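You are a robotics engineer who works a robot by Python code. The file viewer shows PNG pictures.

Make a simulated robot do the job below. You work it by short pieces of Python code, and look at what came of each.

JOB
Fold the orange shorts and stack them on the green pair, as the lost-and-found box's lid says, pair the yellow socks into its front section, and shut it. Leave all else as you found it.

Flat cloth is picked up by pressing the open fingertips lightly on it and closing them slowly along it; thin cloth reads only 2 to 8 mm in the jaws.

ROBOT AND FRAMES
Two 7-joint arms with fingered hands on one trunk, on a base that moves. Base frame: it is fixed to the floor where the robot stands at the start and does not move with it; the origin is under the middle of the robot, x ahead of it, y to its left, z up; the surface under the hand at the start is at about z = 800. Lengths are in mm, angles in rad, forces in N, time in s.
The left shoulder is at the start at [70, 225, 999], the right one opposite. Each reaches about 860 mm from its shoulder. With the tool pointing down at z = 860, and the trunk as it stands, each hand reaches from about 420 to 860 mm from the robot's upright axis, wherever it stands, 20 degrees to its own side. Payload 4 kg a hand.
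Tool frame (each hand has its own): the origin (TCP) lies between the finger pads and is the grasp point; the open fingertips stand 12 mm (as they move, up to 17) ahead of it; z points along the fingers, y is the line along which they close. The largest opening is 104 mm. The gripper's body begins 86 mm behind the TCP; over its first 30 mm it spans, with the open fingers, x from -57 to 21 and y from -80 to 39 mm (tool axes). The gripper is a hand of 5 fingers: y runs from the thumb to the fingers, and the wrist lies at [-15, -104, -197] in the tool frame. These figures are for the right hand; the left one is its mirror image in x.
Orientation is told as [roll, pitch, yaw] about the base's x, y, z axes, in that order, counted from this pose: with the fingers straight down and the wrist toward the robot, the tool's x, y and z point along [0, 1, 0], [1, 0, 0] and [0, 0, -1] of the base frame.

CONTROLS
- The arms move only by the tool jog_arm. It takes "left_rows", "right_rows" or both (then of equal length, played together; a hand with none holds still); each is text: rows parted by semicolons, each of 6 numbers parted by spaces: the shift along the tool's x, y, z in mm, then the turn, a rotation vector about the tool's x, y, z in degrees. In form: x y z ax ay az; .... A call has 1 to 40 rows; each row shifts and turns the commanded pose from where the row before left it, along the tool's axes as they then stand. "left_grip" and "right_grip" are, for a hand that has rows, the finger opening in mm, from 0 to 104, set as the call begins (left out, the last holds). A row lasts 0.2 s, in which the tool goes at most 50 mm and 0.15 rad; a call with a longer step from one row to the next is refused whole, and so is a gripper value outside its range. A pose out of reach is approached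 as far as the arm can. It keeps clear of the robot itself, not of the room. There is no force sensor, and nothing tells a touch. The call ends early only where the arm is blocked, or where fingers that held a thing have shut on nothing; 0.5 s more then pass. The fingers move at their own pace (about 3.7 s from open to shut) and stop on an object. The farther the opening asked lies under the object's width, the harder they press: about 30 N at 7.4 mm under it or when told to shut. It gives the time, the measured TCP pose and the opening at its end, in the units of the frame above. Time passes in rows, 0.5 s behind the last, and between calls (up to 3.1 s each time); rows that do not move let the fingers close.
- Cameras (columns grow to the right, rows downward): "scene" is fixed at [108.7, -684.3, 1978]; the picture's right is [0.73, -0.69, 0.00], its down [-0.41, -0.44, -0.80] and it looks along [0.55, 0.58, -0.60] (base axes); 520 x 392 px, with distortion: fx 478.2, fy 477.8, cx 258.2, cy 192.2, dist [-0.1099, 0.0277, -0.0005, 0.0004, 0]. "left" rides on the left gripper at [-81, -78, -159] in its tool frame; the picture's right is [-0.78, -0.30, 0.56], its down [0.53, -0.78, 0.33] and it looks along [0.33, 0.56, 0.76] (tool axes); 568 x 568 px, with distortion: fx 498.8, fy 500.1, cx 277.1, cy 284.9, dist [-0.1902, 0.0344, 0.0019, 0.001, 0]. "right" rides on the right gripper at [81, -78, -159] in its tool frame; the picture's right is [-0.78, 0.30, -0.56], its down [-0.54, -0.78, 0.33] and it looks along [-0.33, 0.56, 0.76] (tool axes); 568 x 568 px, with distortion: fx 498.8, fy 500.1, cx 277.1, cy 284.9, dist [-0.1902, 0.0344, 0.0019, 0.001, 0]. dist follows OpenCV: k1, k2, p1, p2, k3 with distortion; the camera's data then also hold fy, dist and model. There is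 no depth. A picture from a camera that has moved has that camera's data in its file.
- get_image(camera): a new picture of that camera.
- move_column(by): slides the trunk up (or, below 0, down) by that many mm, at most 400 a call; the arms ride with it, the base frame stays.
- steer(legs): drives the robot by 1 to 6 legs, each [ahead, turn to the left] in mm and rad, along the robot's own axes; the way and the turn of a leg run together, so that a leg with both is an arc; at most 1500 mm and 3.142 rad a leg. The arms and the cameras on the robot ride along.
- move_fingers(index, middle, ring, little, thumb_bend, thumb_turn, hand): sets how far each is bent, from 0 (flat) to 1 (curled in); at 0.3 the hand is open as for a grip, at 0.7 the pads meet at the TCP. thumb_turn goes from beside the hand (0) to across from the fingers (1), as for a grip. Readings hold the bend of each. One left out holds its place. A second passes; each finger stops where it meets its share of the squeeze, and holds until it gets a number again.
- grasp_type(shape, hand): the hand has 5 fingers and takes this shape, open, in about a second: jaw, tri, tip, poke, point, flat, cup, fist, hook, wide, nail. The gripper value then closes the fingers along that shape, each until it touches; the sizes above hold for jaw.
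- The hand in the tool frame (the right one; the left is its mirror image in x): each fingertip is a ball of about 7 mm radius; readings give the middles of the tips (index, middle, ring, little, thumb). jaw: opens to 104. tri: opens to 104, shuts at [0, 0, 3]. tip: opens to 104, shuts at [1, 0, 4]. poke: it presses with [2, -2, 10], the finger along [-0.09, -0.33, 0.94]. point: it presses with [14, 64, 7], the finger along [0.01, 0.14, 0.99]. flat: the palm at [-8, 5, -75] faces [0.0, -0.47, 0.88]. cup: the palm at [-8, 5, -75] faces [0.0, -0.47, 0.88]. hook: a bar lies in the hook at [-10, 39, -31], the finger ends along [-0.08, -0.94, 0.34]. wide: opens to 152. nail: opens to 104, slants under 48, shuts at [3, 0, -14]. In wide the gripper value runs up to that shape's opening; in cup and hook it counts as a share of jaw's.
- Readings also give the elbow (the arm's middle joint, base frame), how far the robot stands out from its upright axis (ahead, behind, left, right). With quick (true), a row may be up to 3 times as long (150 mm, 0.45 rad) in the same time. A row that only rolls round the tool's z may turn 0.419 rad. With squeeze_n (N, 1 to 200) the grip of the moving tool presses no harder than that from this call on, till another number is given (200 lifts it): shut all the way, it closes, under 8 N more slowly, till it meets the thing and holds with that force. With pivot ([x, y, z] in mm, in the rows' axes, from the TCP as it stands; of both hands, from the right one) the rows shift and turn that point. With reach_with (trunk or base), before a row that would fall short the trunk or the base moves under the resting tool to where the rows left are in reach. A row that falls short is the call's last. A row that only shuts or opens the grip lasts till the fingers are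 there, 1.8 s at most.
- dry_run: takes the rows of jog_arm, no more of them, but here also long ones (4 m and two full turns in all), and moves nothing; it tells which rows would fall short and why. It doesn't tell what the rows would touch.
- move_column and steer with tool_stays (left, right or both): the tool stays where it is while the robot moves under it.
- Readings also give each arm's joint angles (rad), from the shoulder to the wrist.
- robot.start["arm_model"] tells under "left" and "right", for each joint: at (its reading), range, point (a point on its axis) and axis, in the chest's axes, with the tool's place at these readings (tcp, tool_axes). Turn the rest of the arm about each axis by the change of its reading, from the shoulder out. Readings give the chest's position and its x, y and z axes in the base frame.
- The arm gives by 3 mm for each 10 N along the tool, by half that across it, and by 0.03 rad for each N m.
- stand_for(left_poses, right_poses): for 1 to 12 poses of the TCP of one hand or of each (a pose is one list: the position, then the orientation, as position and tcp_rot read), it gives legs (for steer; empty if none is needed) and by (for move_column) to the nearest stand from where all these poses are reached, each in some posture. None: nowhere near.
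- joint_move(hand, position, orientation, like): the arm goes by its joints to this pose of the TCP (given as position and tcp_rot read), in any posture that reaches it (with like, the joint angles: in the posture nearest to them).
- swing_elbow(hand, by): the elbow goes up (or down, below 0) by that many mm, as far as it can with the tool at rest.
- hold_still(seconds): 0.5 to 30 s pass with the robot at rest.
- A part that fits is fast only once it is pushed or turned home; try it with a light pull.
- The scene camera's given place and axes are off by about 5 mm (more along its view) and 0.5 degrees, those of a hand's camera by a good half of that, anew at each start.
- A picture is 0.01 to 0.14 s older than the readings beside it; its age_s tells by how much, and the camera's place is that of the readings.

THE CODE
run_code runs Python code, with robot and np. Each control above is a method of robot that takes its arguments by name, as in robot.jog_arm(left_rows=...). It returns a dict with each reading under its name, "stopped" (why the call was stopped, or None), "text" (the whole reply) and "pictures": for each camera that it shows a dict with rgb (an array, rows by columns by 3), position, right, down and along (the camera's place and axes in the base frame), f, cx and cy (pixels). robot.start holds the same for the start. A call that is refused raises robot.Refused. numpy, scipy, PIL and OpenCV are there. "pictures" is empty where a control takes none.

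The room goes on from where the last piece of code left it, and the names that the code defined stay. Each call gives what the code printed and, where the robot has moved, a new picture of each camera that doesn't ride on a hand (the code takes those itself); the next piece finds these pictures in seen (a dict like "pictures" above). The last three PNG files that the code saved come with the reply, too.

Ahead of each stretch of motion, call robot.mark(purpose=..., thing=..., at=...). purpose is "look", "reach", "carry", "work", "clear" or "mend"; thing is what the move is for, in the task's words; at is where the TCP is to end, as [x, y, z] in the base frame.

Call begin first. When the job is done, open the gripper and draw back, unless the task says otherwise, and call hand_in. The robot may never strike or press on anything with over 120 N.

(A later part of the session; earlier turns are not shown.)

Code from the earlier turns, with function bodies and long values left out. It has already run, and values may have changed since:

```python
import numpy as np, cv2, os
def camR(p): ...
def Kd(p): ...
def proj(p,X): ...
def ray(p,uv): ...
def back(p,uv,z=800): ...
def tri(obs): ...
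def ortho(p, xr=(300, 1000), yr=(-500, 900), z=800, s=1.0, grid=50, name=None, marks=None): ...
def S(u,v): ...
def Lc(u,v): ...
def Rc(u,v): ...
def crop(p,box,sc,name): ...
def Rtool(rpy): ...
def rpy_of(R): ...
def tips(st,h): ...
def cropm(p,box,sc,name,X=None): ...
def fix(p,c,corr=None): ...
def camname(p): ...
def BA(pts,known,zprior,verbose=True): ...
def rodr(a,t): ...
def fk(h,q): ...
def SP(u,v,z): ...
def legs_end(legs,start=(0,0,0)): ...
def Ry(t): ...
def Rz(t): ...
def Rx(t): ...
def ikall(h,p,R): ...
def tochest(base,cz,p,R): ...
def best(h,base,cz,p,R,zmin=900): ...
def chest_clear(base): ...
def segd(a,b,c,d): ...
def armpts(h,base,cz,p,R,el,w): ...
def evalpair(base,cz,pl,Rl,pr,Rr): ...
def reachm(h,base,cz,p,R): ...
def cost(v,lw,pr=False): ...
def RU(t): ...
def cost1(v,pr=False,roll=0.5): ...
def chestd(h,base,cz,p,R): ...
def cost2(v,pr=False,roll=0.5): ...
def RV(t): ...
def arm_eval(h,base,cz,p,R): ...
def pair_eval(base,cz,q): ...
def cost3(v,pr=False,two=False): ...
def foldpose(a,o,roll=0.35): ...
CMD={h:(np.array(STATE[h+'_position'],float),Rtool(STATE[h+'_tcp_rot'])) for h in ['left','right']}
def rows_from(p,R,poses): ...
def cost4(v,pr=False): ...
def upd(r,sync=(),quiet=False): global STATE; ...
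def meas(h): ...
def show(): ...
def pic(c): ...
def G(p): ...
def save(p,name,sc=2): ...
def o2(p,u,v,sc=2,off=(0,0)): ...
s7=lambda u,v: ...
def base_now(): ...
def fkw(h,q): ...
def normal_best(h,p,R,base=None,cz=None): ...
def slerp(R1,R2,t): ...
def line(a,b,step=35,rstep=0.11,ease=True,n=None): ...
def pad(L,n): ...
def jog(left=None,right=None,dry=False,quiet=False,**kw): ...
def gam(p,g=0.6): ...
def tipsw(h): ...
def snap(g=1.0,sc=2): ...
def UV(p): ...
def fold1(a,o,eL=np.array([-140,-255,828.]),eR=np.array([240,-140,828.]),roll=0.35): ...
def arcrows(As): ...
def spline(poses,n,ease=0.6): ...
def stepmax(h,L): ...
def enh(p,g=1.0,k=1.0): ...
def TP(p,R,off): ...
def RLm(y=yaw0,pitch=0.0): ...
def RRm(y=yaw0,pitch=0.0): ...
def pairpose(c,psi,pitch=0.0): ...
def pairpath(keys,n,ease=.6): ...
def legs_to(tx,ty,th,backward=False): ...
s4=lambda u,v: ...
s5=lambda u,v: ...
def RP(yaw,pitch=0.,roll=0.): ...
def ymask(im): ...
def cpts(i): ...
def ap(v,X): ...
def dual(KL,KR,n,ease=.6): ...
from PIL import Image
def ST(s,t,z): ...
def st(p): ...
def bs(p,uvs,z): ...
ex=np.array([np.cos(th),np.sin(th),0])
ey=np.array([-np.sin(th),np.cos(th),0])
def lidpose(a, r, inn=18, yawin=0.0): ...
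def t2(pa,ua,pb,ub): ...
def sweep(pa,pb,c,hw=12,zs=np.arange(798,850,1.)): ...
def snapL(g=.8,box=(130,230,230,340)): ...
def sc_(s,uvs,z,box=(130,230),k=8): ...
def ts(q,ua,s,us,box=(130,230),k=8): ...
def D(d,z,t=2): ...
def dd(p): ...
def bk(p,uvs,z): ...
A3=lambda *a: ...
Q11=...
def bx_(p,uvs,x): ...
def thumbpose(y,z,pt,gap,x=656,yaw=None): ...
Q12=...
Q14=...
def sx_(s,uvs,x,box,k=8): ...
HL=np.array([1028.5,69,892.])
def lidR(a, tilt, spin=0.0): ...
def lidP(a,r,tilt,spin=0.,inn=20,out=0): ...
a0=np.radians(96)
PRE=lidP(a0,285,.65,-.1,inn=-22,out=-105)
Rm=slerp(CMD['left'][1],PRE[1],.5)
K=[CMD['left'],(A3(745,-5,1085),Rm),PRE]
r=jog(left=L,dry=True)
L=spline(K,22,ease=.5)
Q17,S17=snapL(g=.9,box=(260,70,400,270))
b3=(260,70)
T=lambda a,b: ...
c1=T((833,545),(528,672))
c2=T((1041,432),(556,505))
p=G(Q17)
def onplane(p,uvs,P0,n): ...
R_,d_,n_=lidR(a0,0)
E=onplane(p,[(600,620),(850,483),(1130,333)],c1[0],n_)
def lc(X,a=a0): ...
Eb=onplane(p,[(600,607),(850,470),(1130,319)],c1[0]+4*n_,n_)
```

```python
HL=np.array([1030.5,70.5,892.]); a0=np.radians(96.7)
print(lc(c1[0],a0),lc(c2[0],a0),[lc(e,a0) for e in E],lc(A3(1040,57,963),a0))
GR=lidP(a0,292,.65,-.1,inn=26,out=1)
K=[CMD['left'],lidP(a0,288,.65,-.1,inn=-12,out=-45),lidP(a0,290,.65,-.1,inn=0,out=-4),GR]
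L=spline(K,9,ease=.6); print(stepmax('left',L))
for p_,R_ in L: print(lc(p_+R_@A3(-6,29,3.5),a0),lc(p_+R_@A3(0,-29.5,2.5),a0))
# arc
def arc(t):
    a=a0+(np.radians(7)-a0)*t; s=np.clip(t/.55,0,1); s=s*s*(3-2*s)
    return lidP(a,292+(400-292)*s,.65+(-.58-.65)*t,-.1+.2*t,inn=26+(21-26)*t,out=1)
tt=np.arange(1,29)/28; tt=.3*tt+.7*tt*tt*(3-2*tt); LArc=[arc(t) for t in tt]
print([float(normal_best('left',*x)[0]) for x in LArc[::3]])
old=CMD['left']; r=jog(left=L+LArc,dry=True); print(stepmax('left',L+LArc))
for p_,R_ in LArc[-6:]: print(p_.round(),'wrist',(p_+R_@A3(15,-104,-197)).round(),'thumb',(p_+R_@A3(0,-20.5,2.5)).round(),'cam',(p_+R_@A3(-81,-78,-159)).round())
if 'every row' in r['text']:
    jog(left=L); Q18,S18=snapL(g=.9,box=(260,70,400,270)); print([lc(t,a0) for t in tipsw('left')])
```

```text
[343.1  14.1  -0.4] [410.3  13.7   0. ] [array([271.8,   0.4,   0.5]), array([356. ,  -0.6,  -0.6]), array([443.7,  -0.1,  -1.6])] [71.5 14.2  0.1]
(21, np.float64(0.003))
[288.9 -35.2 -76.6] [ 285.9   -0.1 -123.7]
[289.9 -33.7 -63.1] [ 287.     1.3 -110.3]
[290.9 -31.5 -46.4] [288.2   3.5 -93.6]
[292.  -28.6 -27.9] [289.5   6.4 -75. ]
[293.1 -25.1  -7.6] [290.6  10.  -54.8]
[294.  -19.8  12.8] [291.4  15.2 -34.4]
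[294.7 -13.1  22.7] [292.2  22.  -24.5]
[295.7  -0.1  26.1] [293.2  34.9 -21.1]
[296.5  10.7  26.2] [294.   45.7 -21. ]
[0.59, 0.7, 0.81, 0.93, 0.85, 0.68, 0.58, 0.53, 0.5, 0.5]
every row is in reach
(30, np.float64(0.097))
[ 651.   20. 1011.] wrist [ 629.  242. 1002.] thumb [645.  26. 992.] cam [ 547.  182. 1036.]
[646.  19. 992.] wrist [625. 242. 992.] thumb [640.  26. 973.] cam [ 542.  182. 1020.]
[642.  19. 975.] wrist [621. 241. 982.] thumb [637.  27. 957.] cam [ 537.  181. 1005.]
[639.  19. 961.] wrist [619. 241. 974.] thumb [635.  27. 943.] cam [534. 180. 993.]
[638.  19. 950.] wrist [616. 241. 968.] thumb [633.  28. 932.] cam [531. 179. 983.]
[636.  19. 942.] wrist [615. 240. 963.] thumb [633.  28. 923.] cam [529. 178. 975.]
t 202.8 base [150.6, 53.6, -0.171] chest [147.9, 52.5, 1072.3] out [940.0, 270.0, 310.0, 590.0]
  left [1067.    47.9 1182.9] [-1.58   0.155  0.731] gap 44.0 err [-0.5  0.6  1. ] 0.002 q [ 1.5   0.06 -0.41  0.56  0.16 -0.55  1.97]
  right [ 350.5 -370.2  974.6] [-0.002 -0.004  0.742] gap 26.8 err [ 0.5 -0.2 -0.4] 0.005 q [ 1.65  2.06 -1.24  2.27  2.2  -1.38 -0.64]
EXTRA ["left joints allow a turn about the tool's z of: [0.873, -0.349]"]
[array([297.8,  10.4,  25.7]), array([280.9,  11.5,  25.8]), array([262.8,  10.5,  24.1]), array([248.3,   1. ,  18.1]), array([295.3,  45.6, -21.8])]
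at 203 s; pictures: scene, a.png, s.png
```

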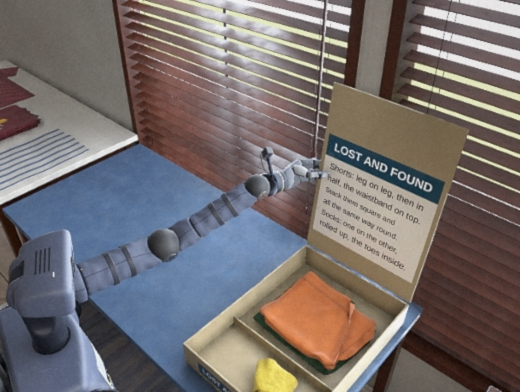

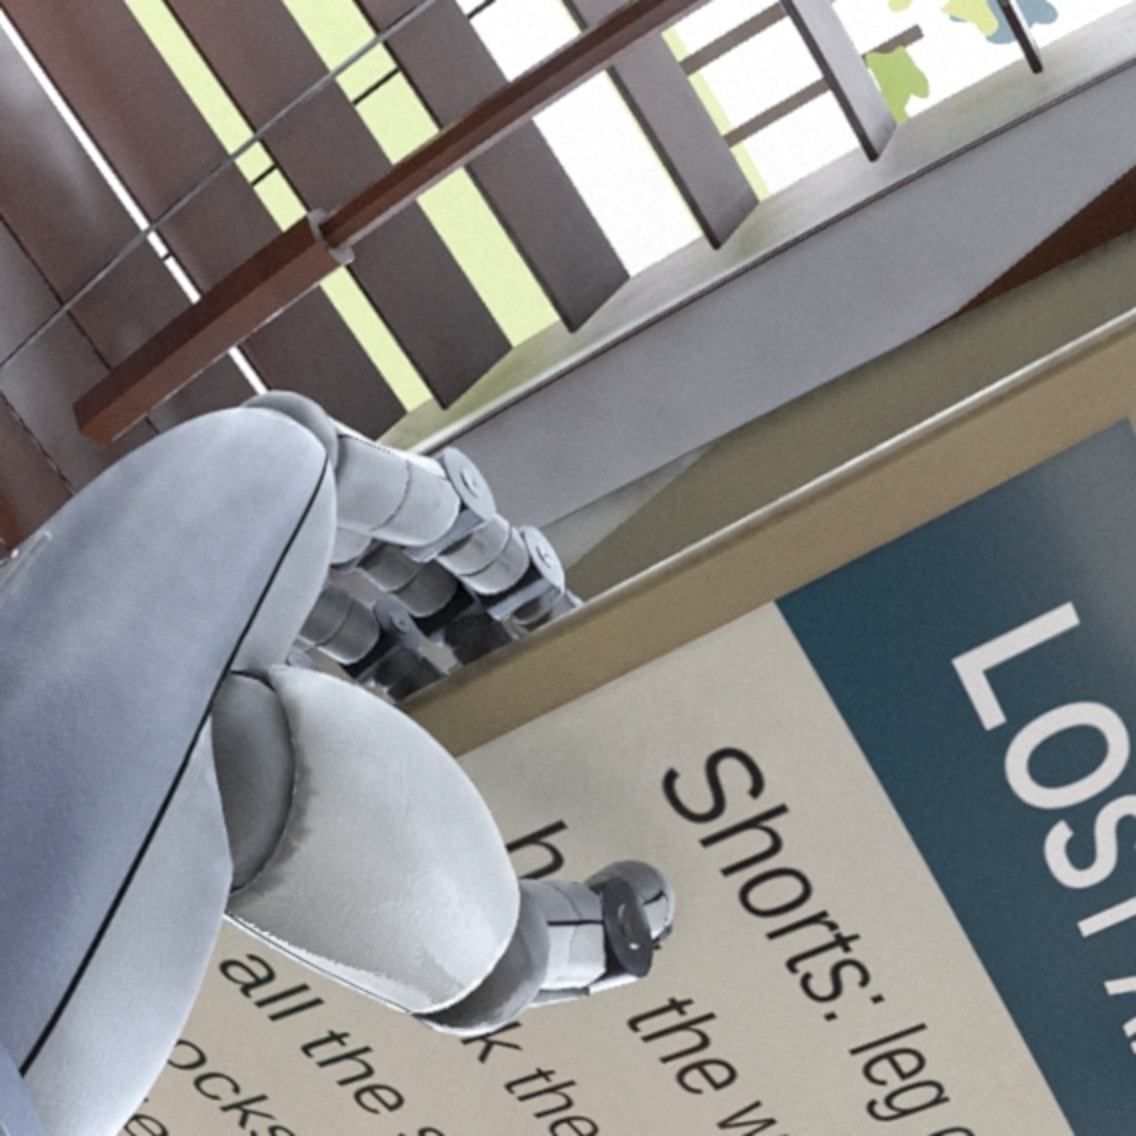

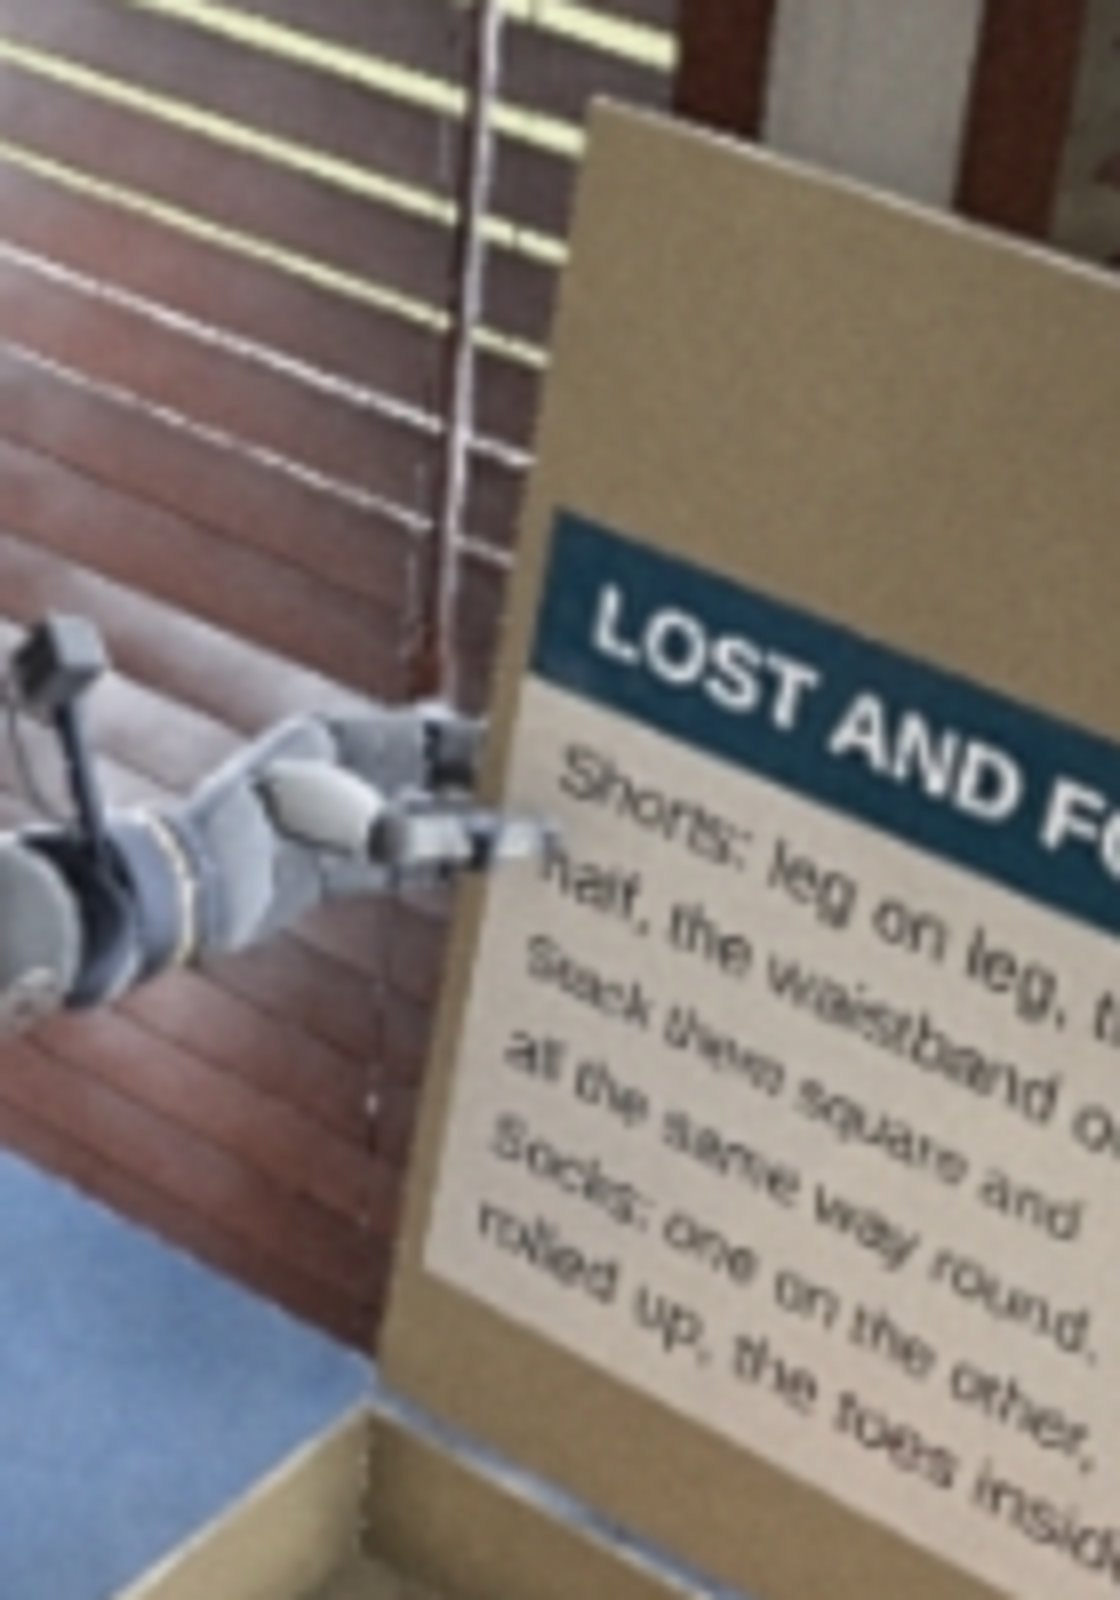

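```python
robot.mark(purpose='work',thing="box's lid: shut it",at=list(LArc[-1][0]))
jog(left=LArc,left_grip=26); Q19,S19=snapL(g=.9,box=(170,230,430,392)); Q19r=pic('right'); save(Q19r,'b.png',2)
print(tipsw('left'))
```

```text
t 208.7 base [150.6, 53.6, -0.171] chest [148.1, 52.2, 1072.0] out [540.0, 270.0, 580.0, 590.0]
  left [636.1  20.2 941.9] [-0.213 -0.972 -1.213] gap 26.4 err [-0.3  1.1  0.2] 0.006 q [ 1.11  1.07 -1.38  2.02  0.23  0.3   1.17]
  right [ 350.7 -370.5  974.4] [-0.002 -0.004  0.742] gap 26.8 err [ 0.7 -0.5 -0.6] 0.005 q [ 1.65  2.06 -1.24  2.27  2.2  -1.38 -0.64]
EXTRA ["left joints allow a turn about the tool's z of: [6.283, -2.967]"]
[[634.9   5.6 956. ]
 [651.5   9.  954.1]
 [668.5  15.1 955.6]
 [681.9  25.9 962.5]
 [632.6  28.7 923.3]]
at 209 s; pictures: scene, a.png, b.png
```

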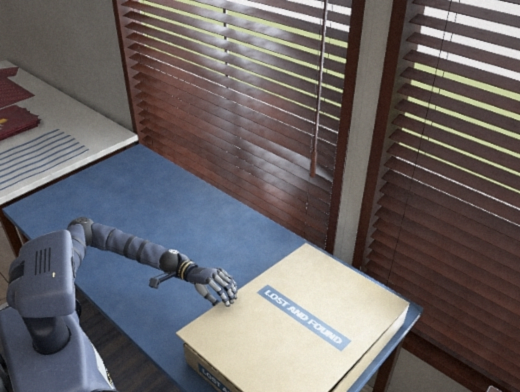

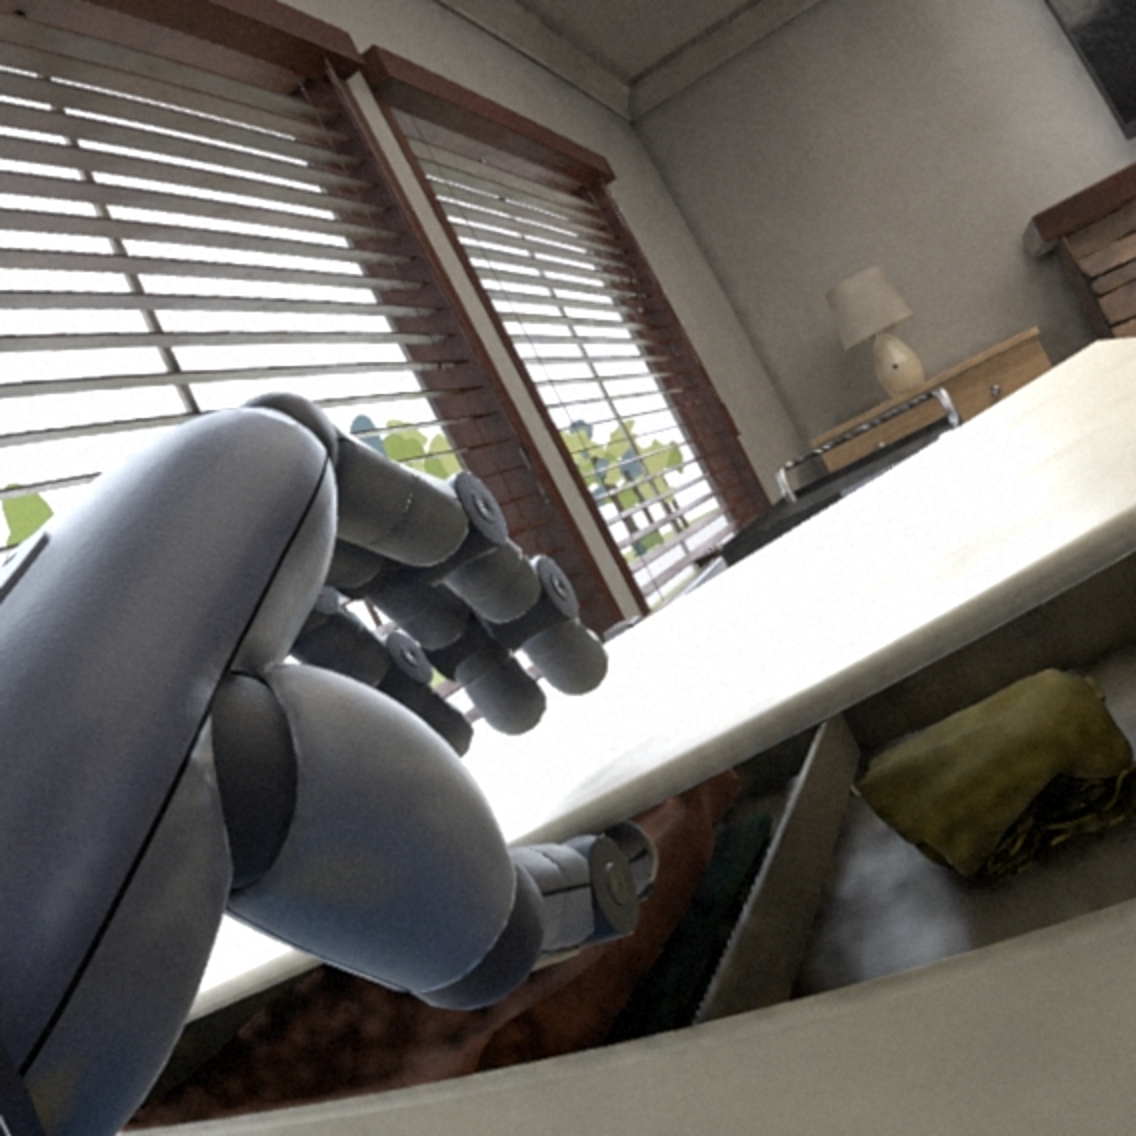

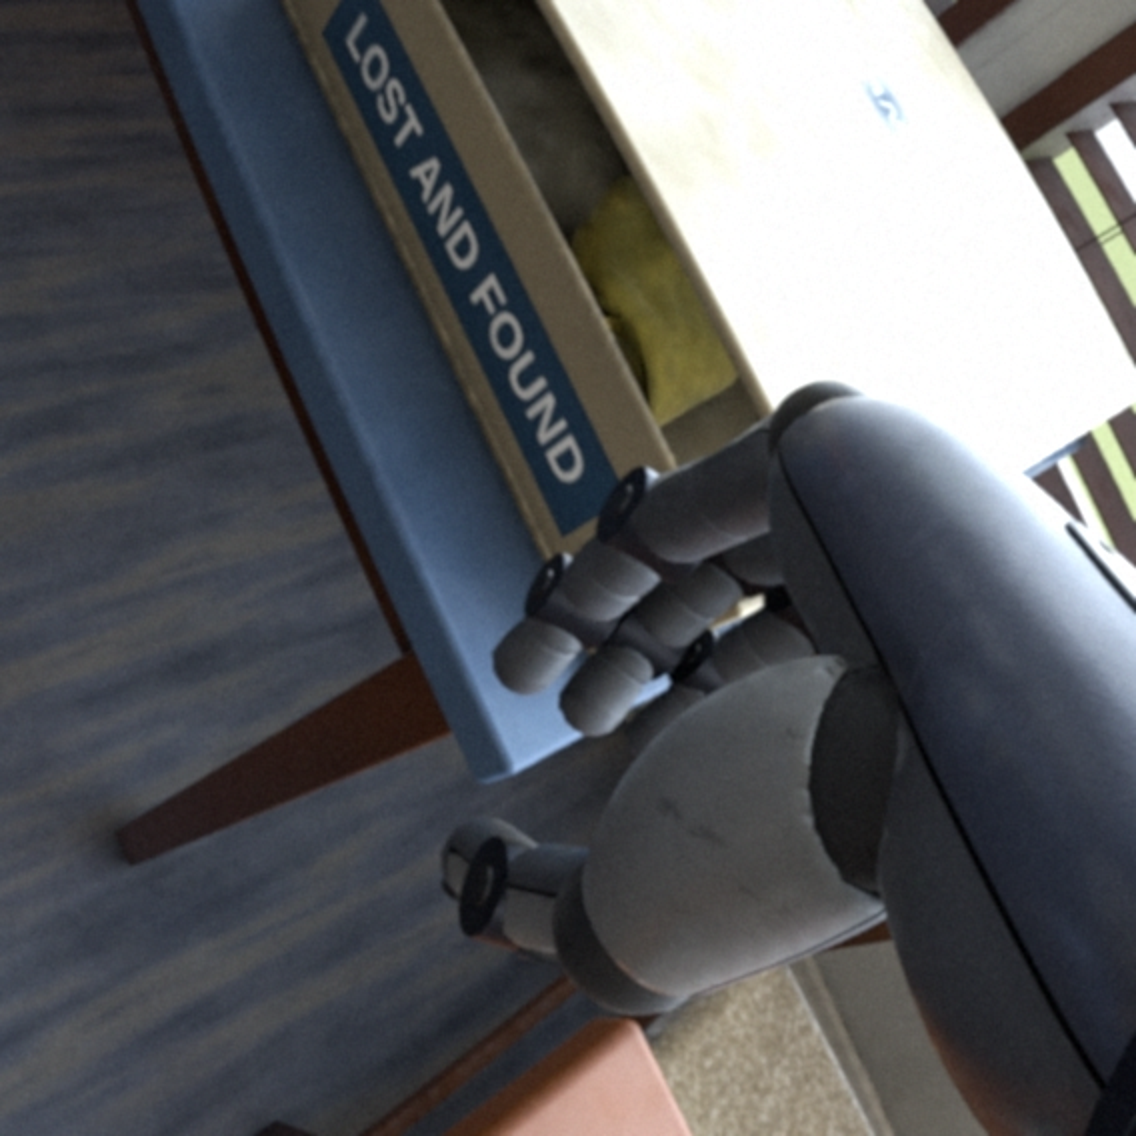

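```python
p=G(Q19)
for yy in (-4,0):
    P0=HL+ey*yy
    print(yy,'rim',onplane(p,[(250,1115),(695,1025),(1130,902)],P0,ey).round(1).tolist(),'lid underside',onplane(p,[(640,818),(830,722),(1130,555)],P0,ey).round(1).tolist())
print('rim vs earlier',t2(Q14,(978,300),Q12,(842,122))[::2], t2(Q14,(978,300),Q11,(958,258))[::2])
th_=tipsw('left')[4]; print(lc(th_,0))
```

```text
-4 rim [[756.3, 45.4, 889.7], [628.8, 35.6, 890.0], [550.0, 29.5, 889.3]] lid underside [[619.0, 34.8, 930.9], [581.2, 31.9, 934.7], [530.2, 28.0, 940.4]]
0 rim [[750.2, 48.9, 892.0], [626.1, 39.4, 892.2], [549.4, 33.5, 891.6]] lid underside [[616.6, 38.7, 932.1], [579.8, 35.8, 935.8], [530.2, 32.0, 941.4]]
rim vs earlier (array([492.4,  25.5, 886.1]), [0.0, 0.0]) (array([493.2,  30.7, 888.3]), [0.1, 0.1])
[399.9  11.2  31.3]
at 209 s; pictures: none, as the robot has not moved
```

```python
p0,R0_=CMD['left']
R1_=lidR(np.radians(3),-.58,.1)[0]
tp=A3(0,-20.5,2.5); t0=p0+R0_@tp
def tq(out,z): return TP(A3(t0[0]-1,t0[1],z)+ey*out,R1_,tp)
L=line(CMD['left'],tq(1,900.5),n=5)+[tq(5,900),tq(9,899.5),tq(13,898.5),tq(16,897),tq(19,895.5),tq(24,895),tq(32,895)]
robot.mark(purpose='work',thing="box's lid: let it settle",at=list(L[-1][0]))
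jog(left=L); Q20,S20=snapL(g=.9,box=(170,230,430,392)); Q20r=pic('right'); save(Q20r,'b.png',2)
print(tipsw('left'))
```

```text
t 211.4 base [150.6, 53.6, -0.171] chest [147.7, 52.7, 1072.0] out [530.0, 270.0, 590.0, 590.0]
  left [631.   52.9 914.4] [-0.094 -0.988 -1.318] gap 24.9 err [-0.7  2.   1. ] 0.005 q [ 0.99  1.14 -1.33  2.    0.22  0.42  1.05]
  right [ 350.3 -370.   974.7] [-0.002 -0.004  0.742] gap 26.8 err [ 0.3  0.  -0.3] 0.005 q [ 1.65  2.06 -1.24  2.27  2.2  -1.38 -0.64]
EXTRA ["left joints allow a turn about the tool's z of: [4.887, -2.967]"]
[[628.7  38.2 928.3]
 [645.5  41.6 927.5]
 [662.4  47.6 930.3]
 [675.3  58.2 938.1]
 [629.4  61.5 895.2]]
at 211 s; pictures: scene, a.png, b.png
```

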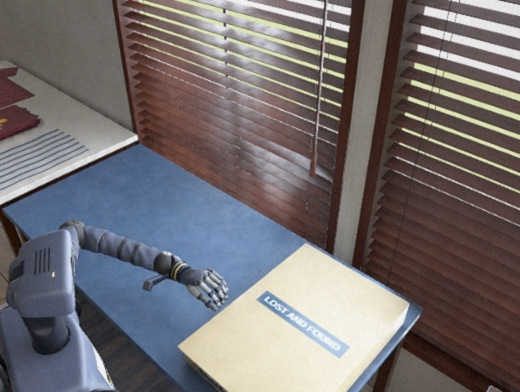

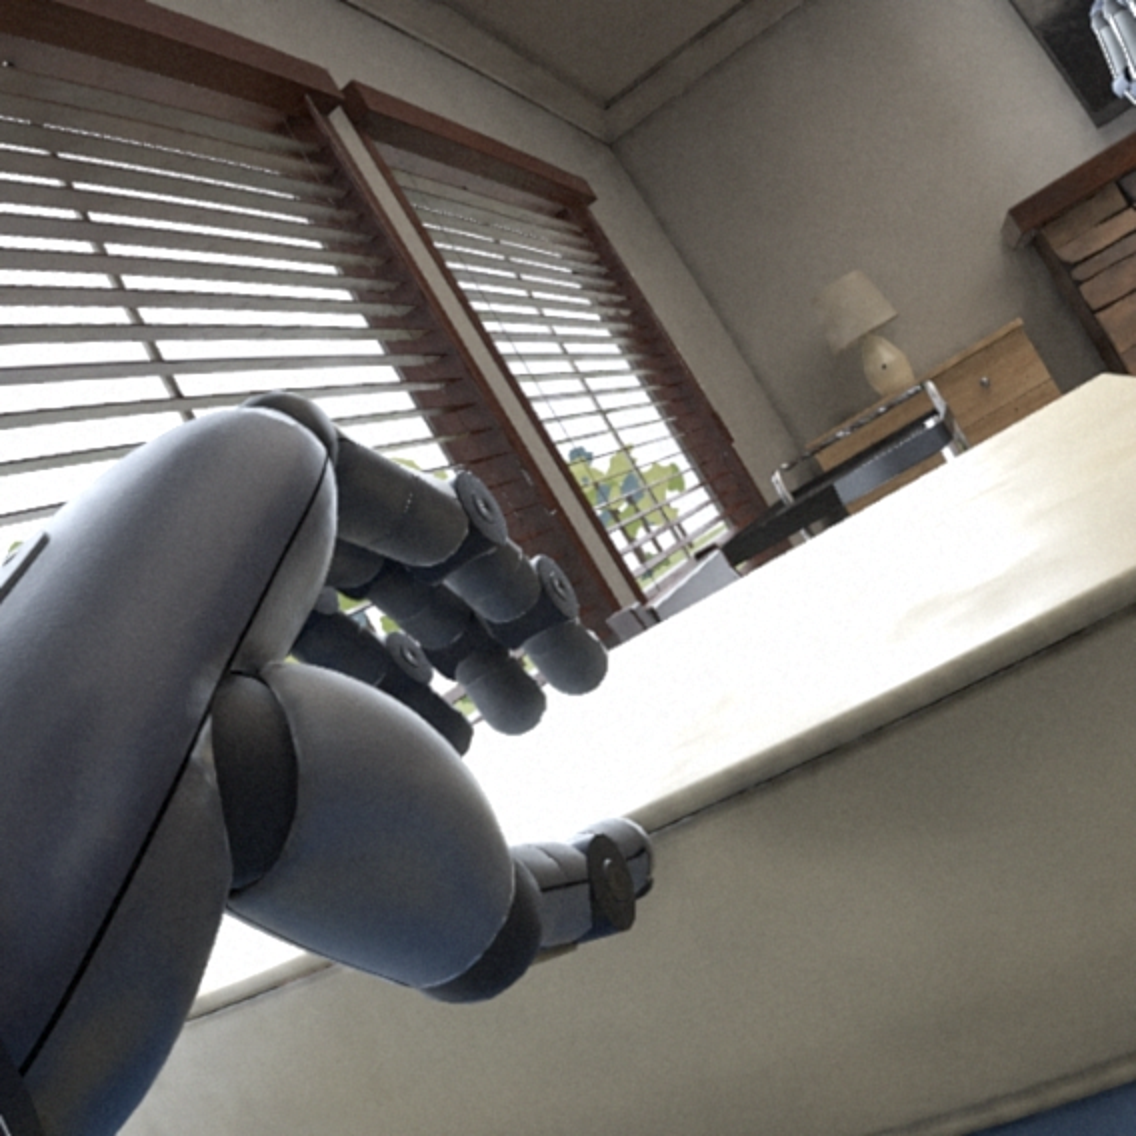

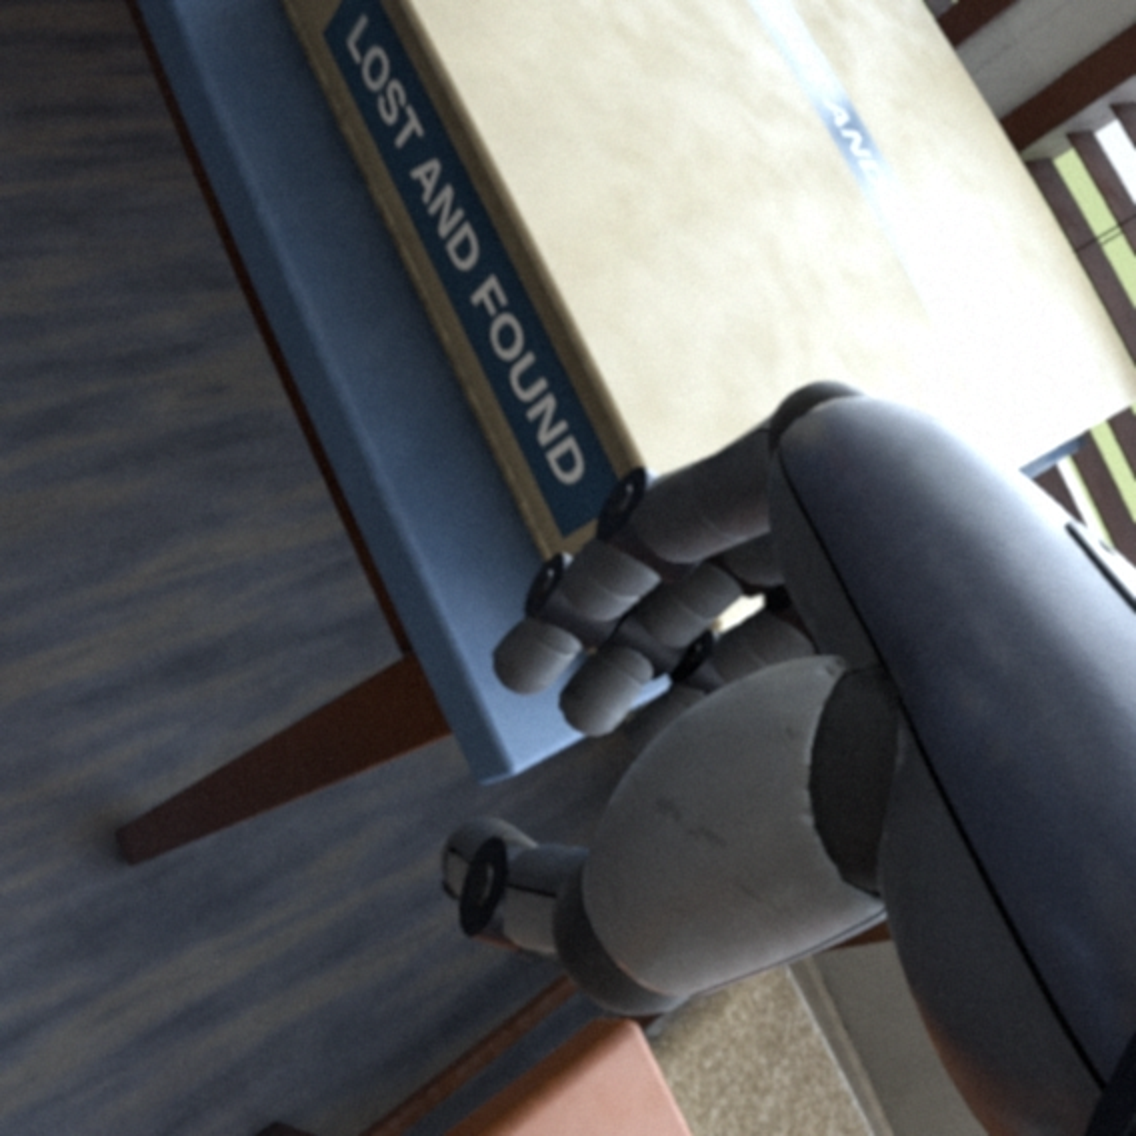

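```python
E_=(A3(590,215,985),RP(-1.15,.75))
robot.mark(purpose='clear',thing='shut lost-and-found box',at=list(E_[0]))
L=line(CMD['left'],E_,n=11)
r=jog(left=L,dry=True)
if 'every row' in r['text']:
    jog(left=L,right=[CMD['right']]*11,left_grip=90,right_grip=90)
    Q21=pic('left'); save(gam(Q21,.9),'a.png',2); S21=pic('scene'); Image.fromarray(S21['rgb']).resize((1300,980),Image.LANCZOS).save('s.png')
```

```text
every row is in reach
t 214.0 base [150.6, 53.6, -0.171] chest [147.8, 52.5, 1072.0] out [470.0, 270.0, 620.0, 590.0]
  left [589.5 216.6 985.6] [-0.002 -0.749 -1.147] gap 91.4 err [-0.5  1.6  0.6] 0.002 q [ 1.15  1.8  -1.26  2.28 -0.12  0.47  1.62]
  right [ 350.4 -370.2  974.6] [-0.002 -0.004  0.742] gap 92.3 err [ 0.4 -0.2 -0.4] 0.005 q [ 1.65  2.06 -1.24  2.27  2.2  -1.38 -0.64]
EXTRA ["left joints allow a turn about the tool's z of: [3.84, -0.524]", "right joints allow a turn about the tool's z of: [0.698, -1.396]"]
at 214 s; pictures: scene, a.png, s.png
```

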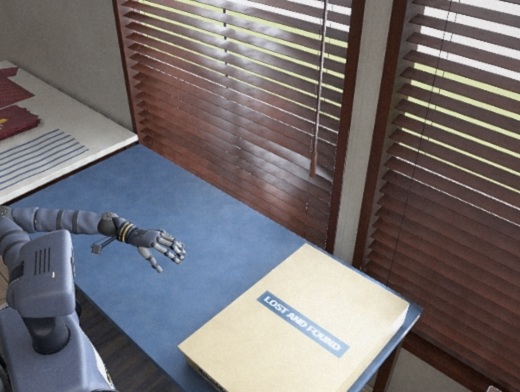

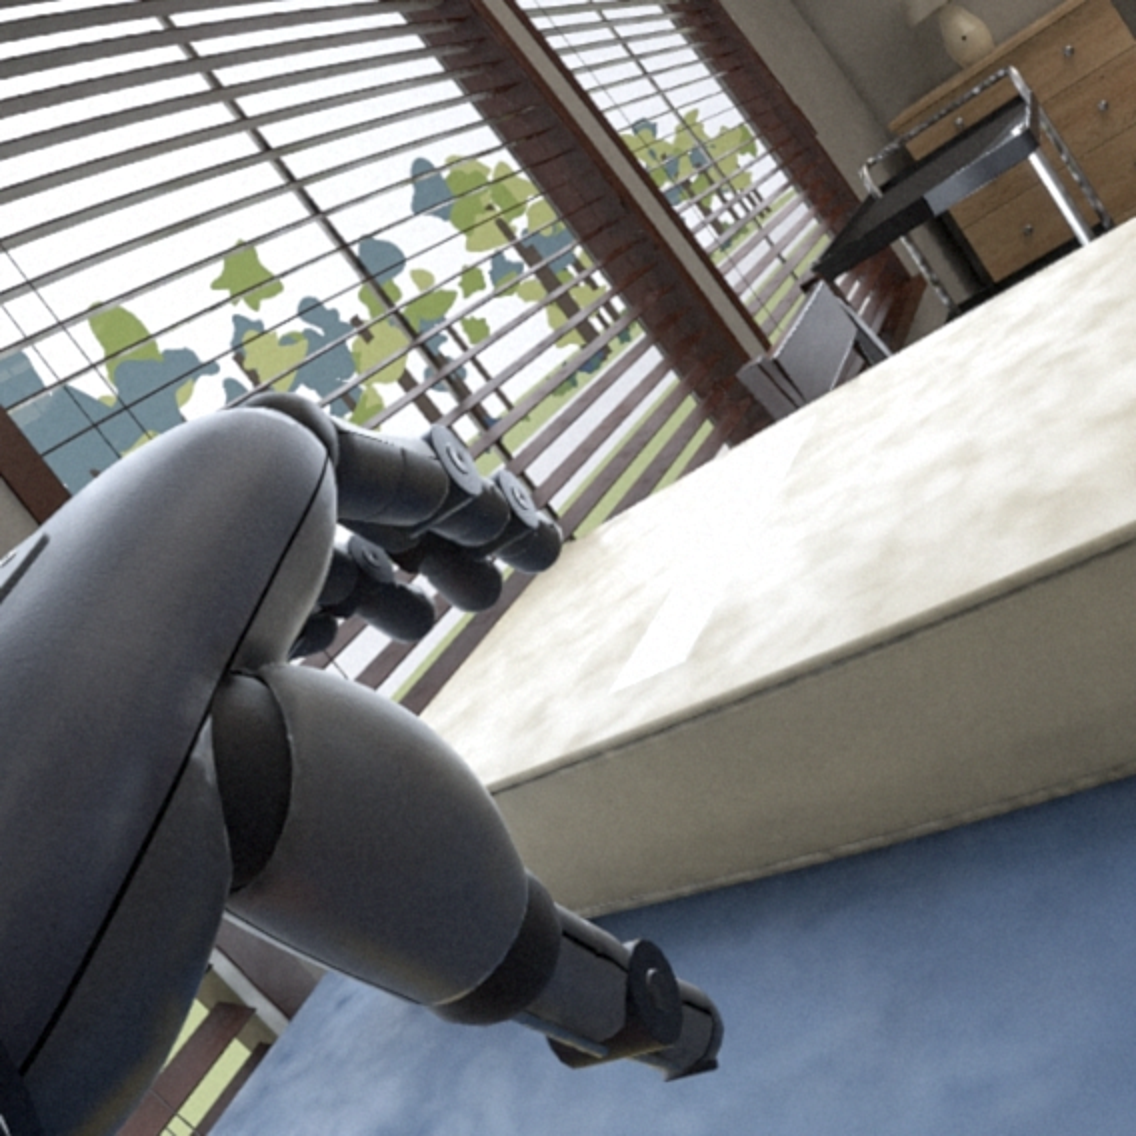

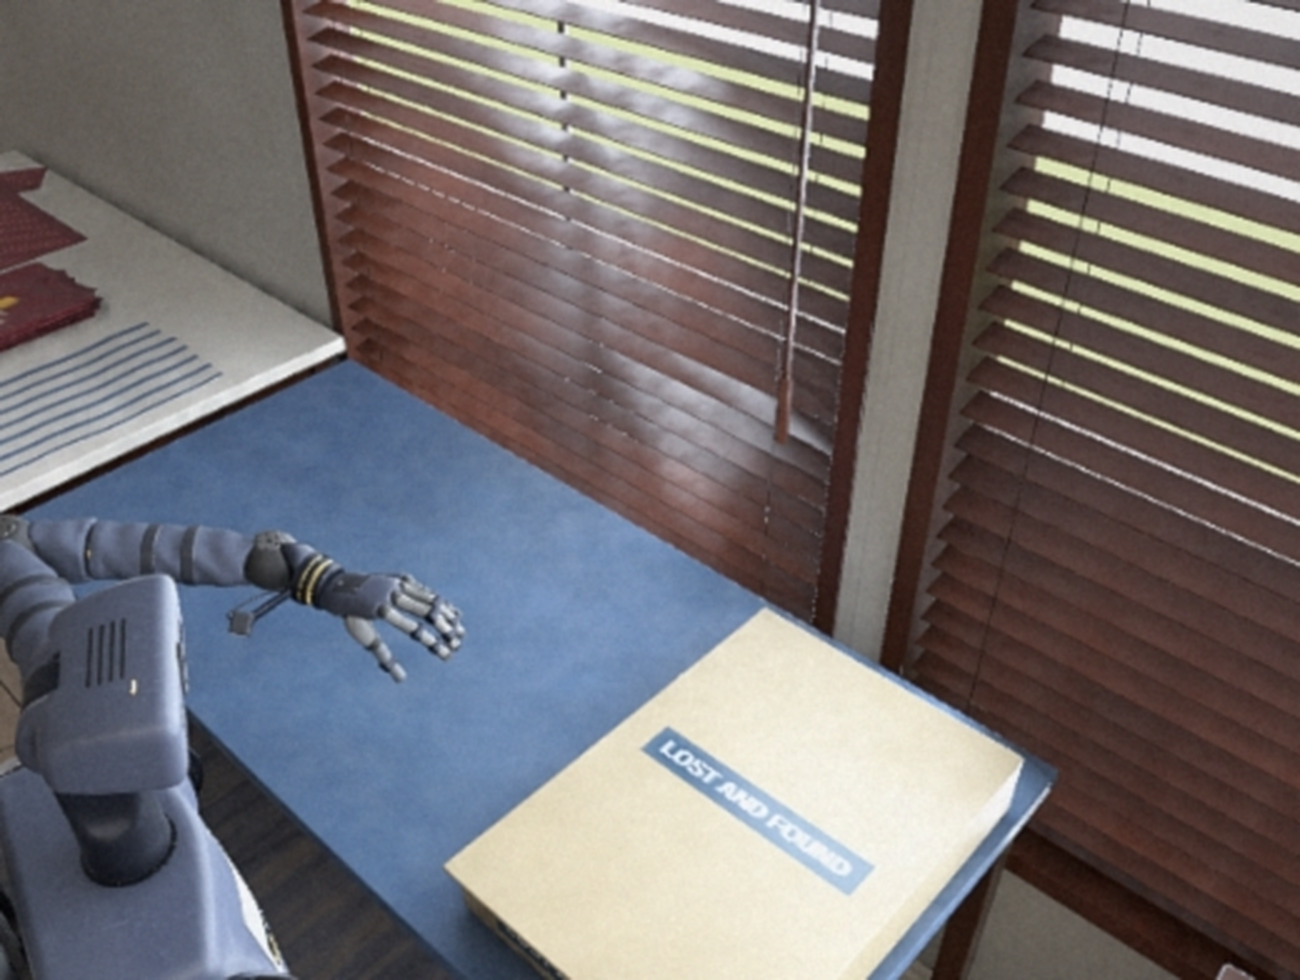

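Request:
hand_in()

```text
Handed in.
```

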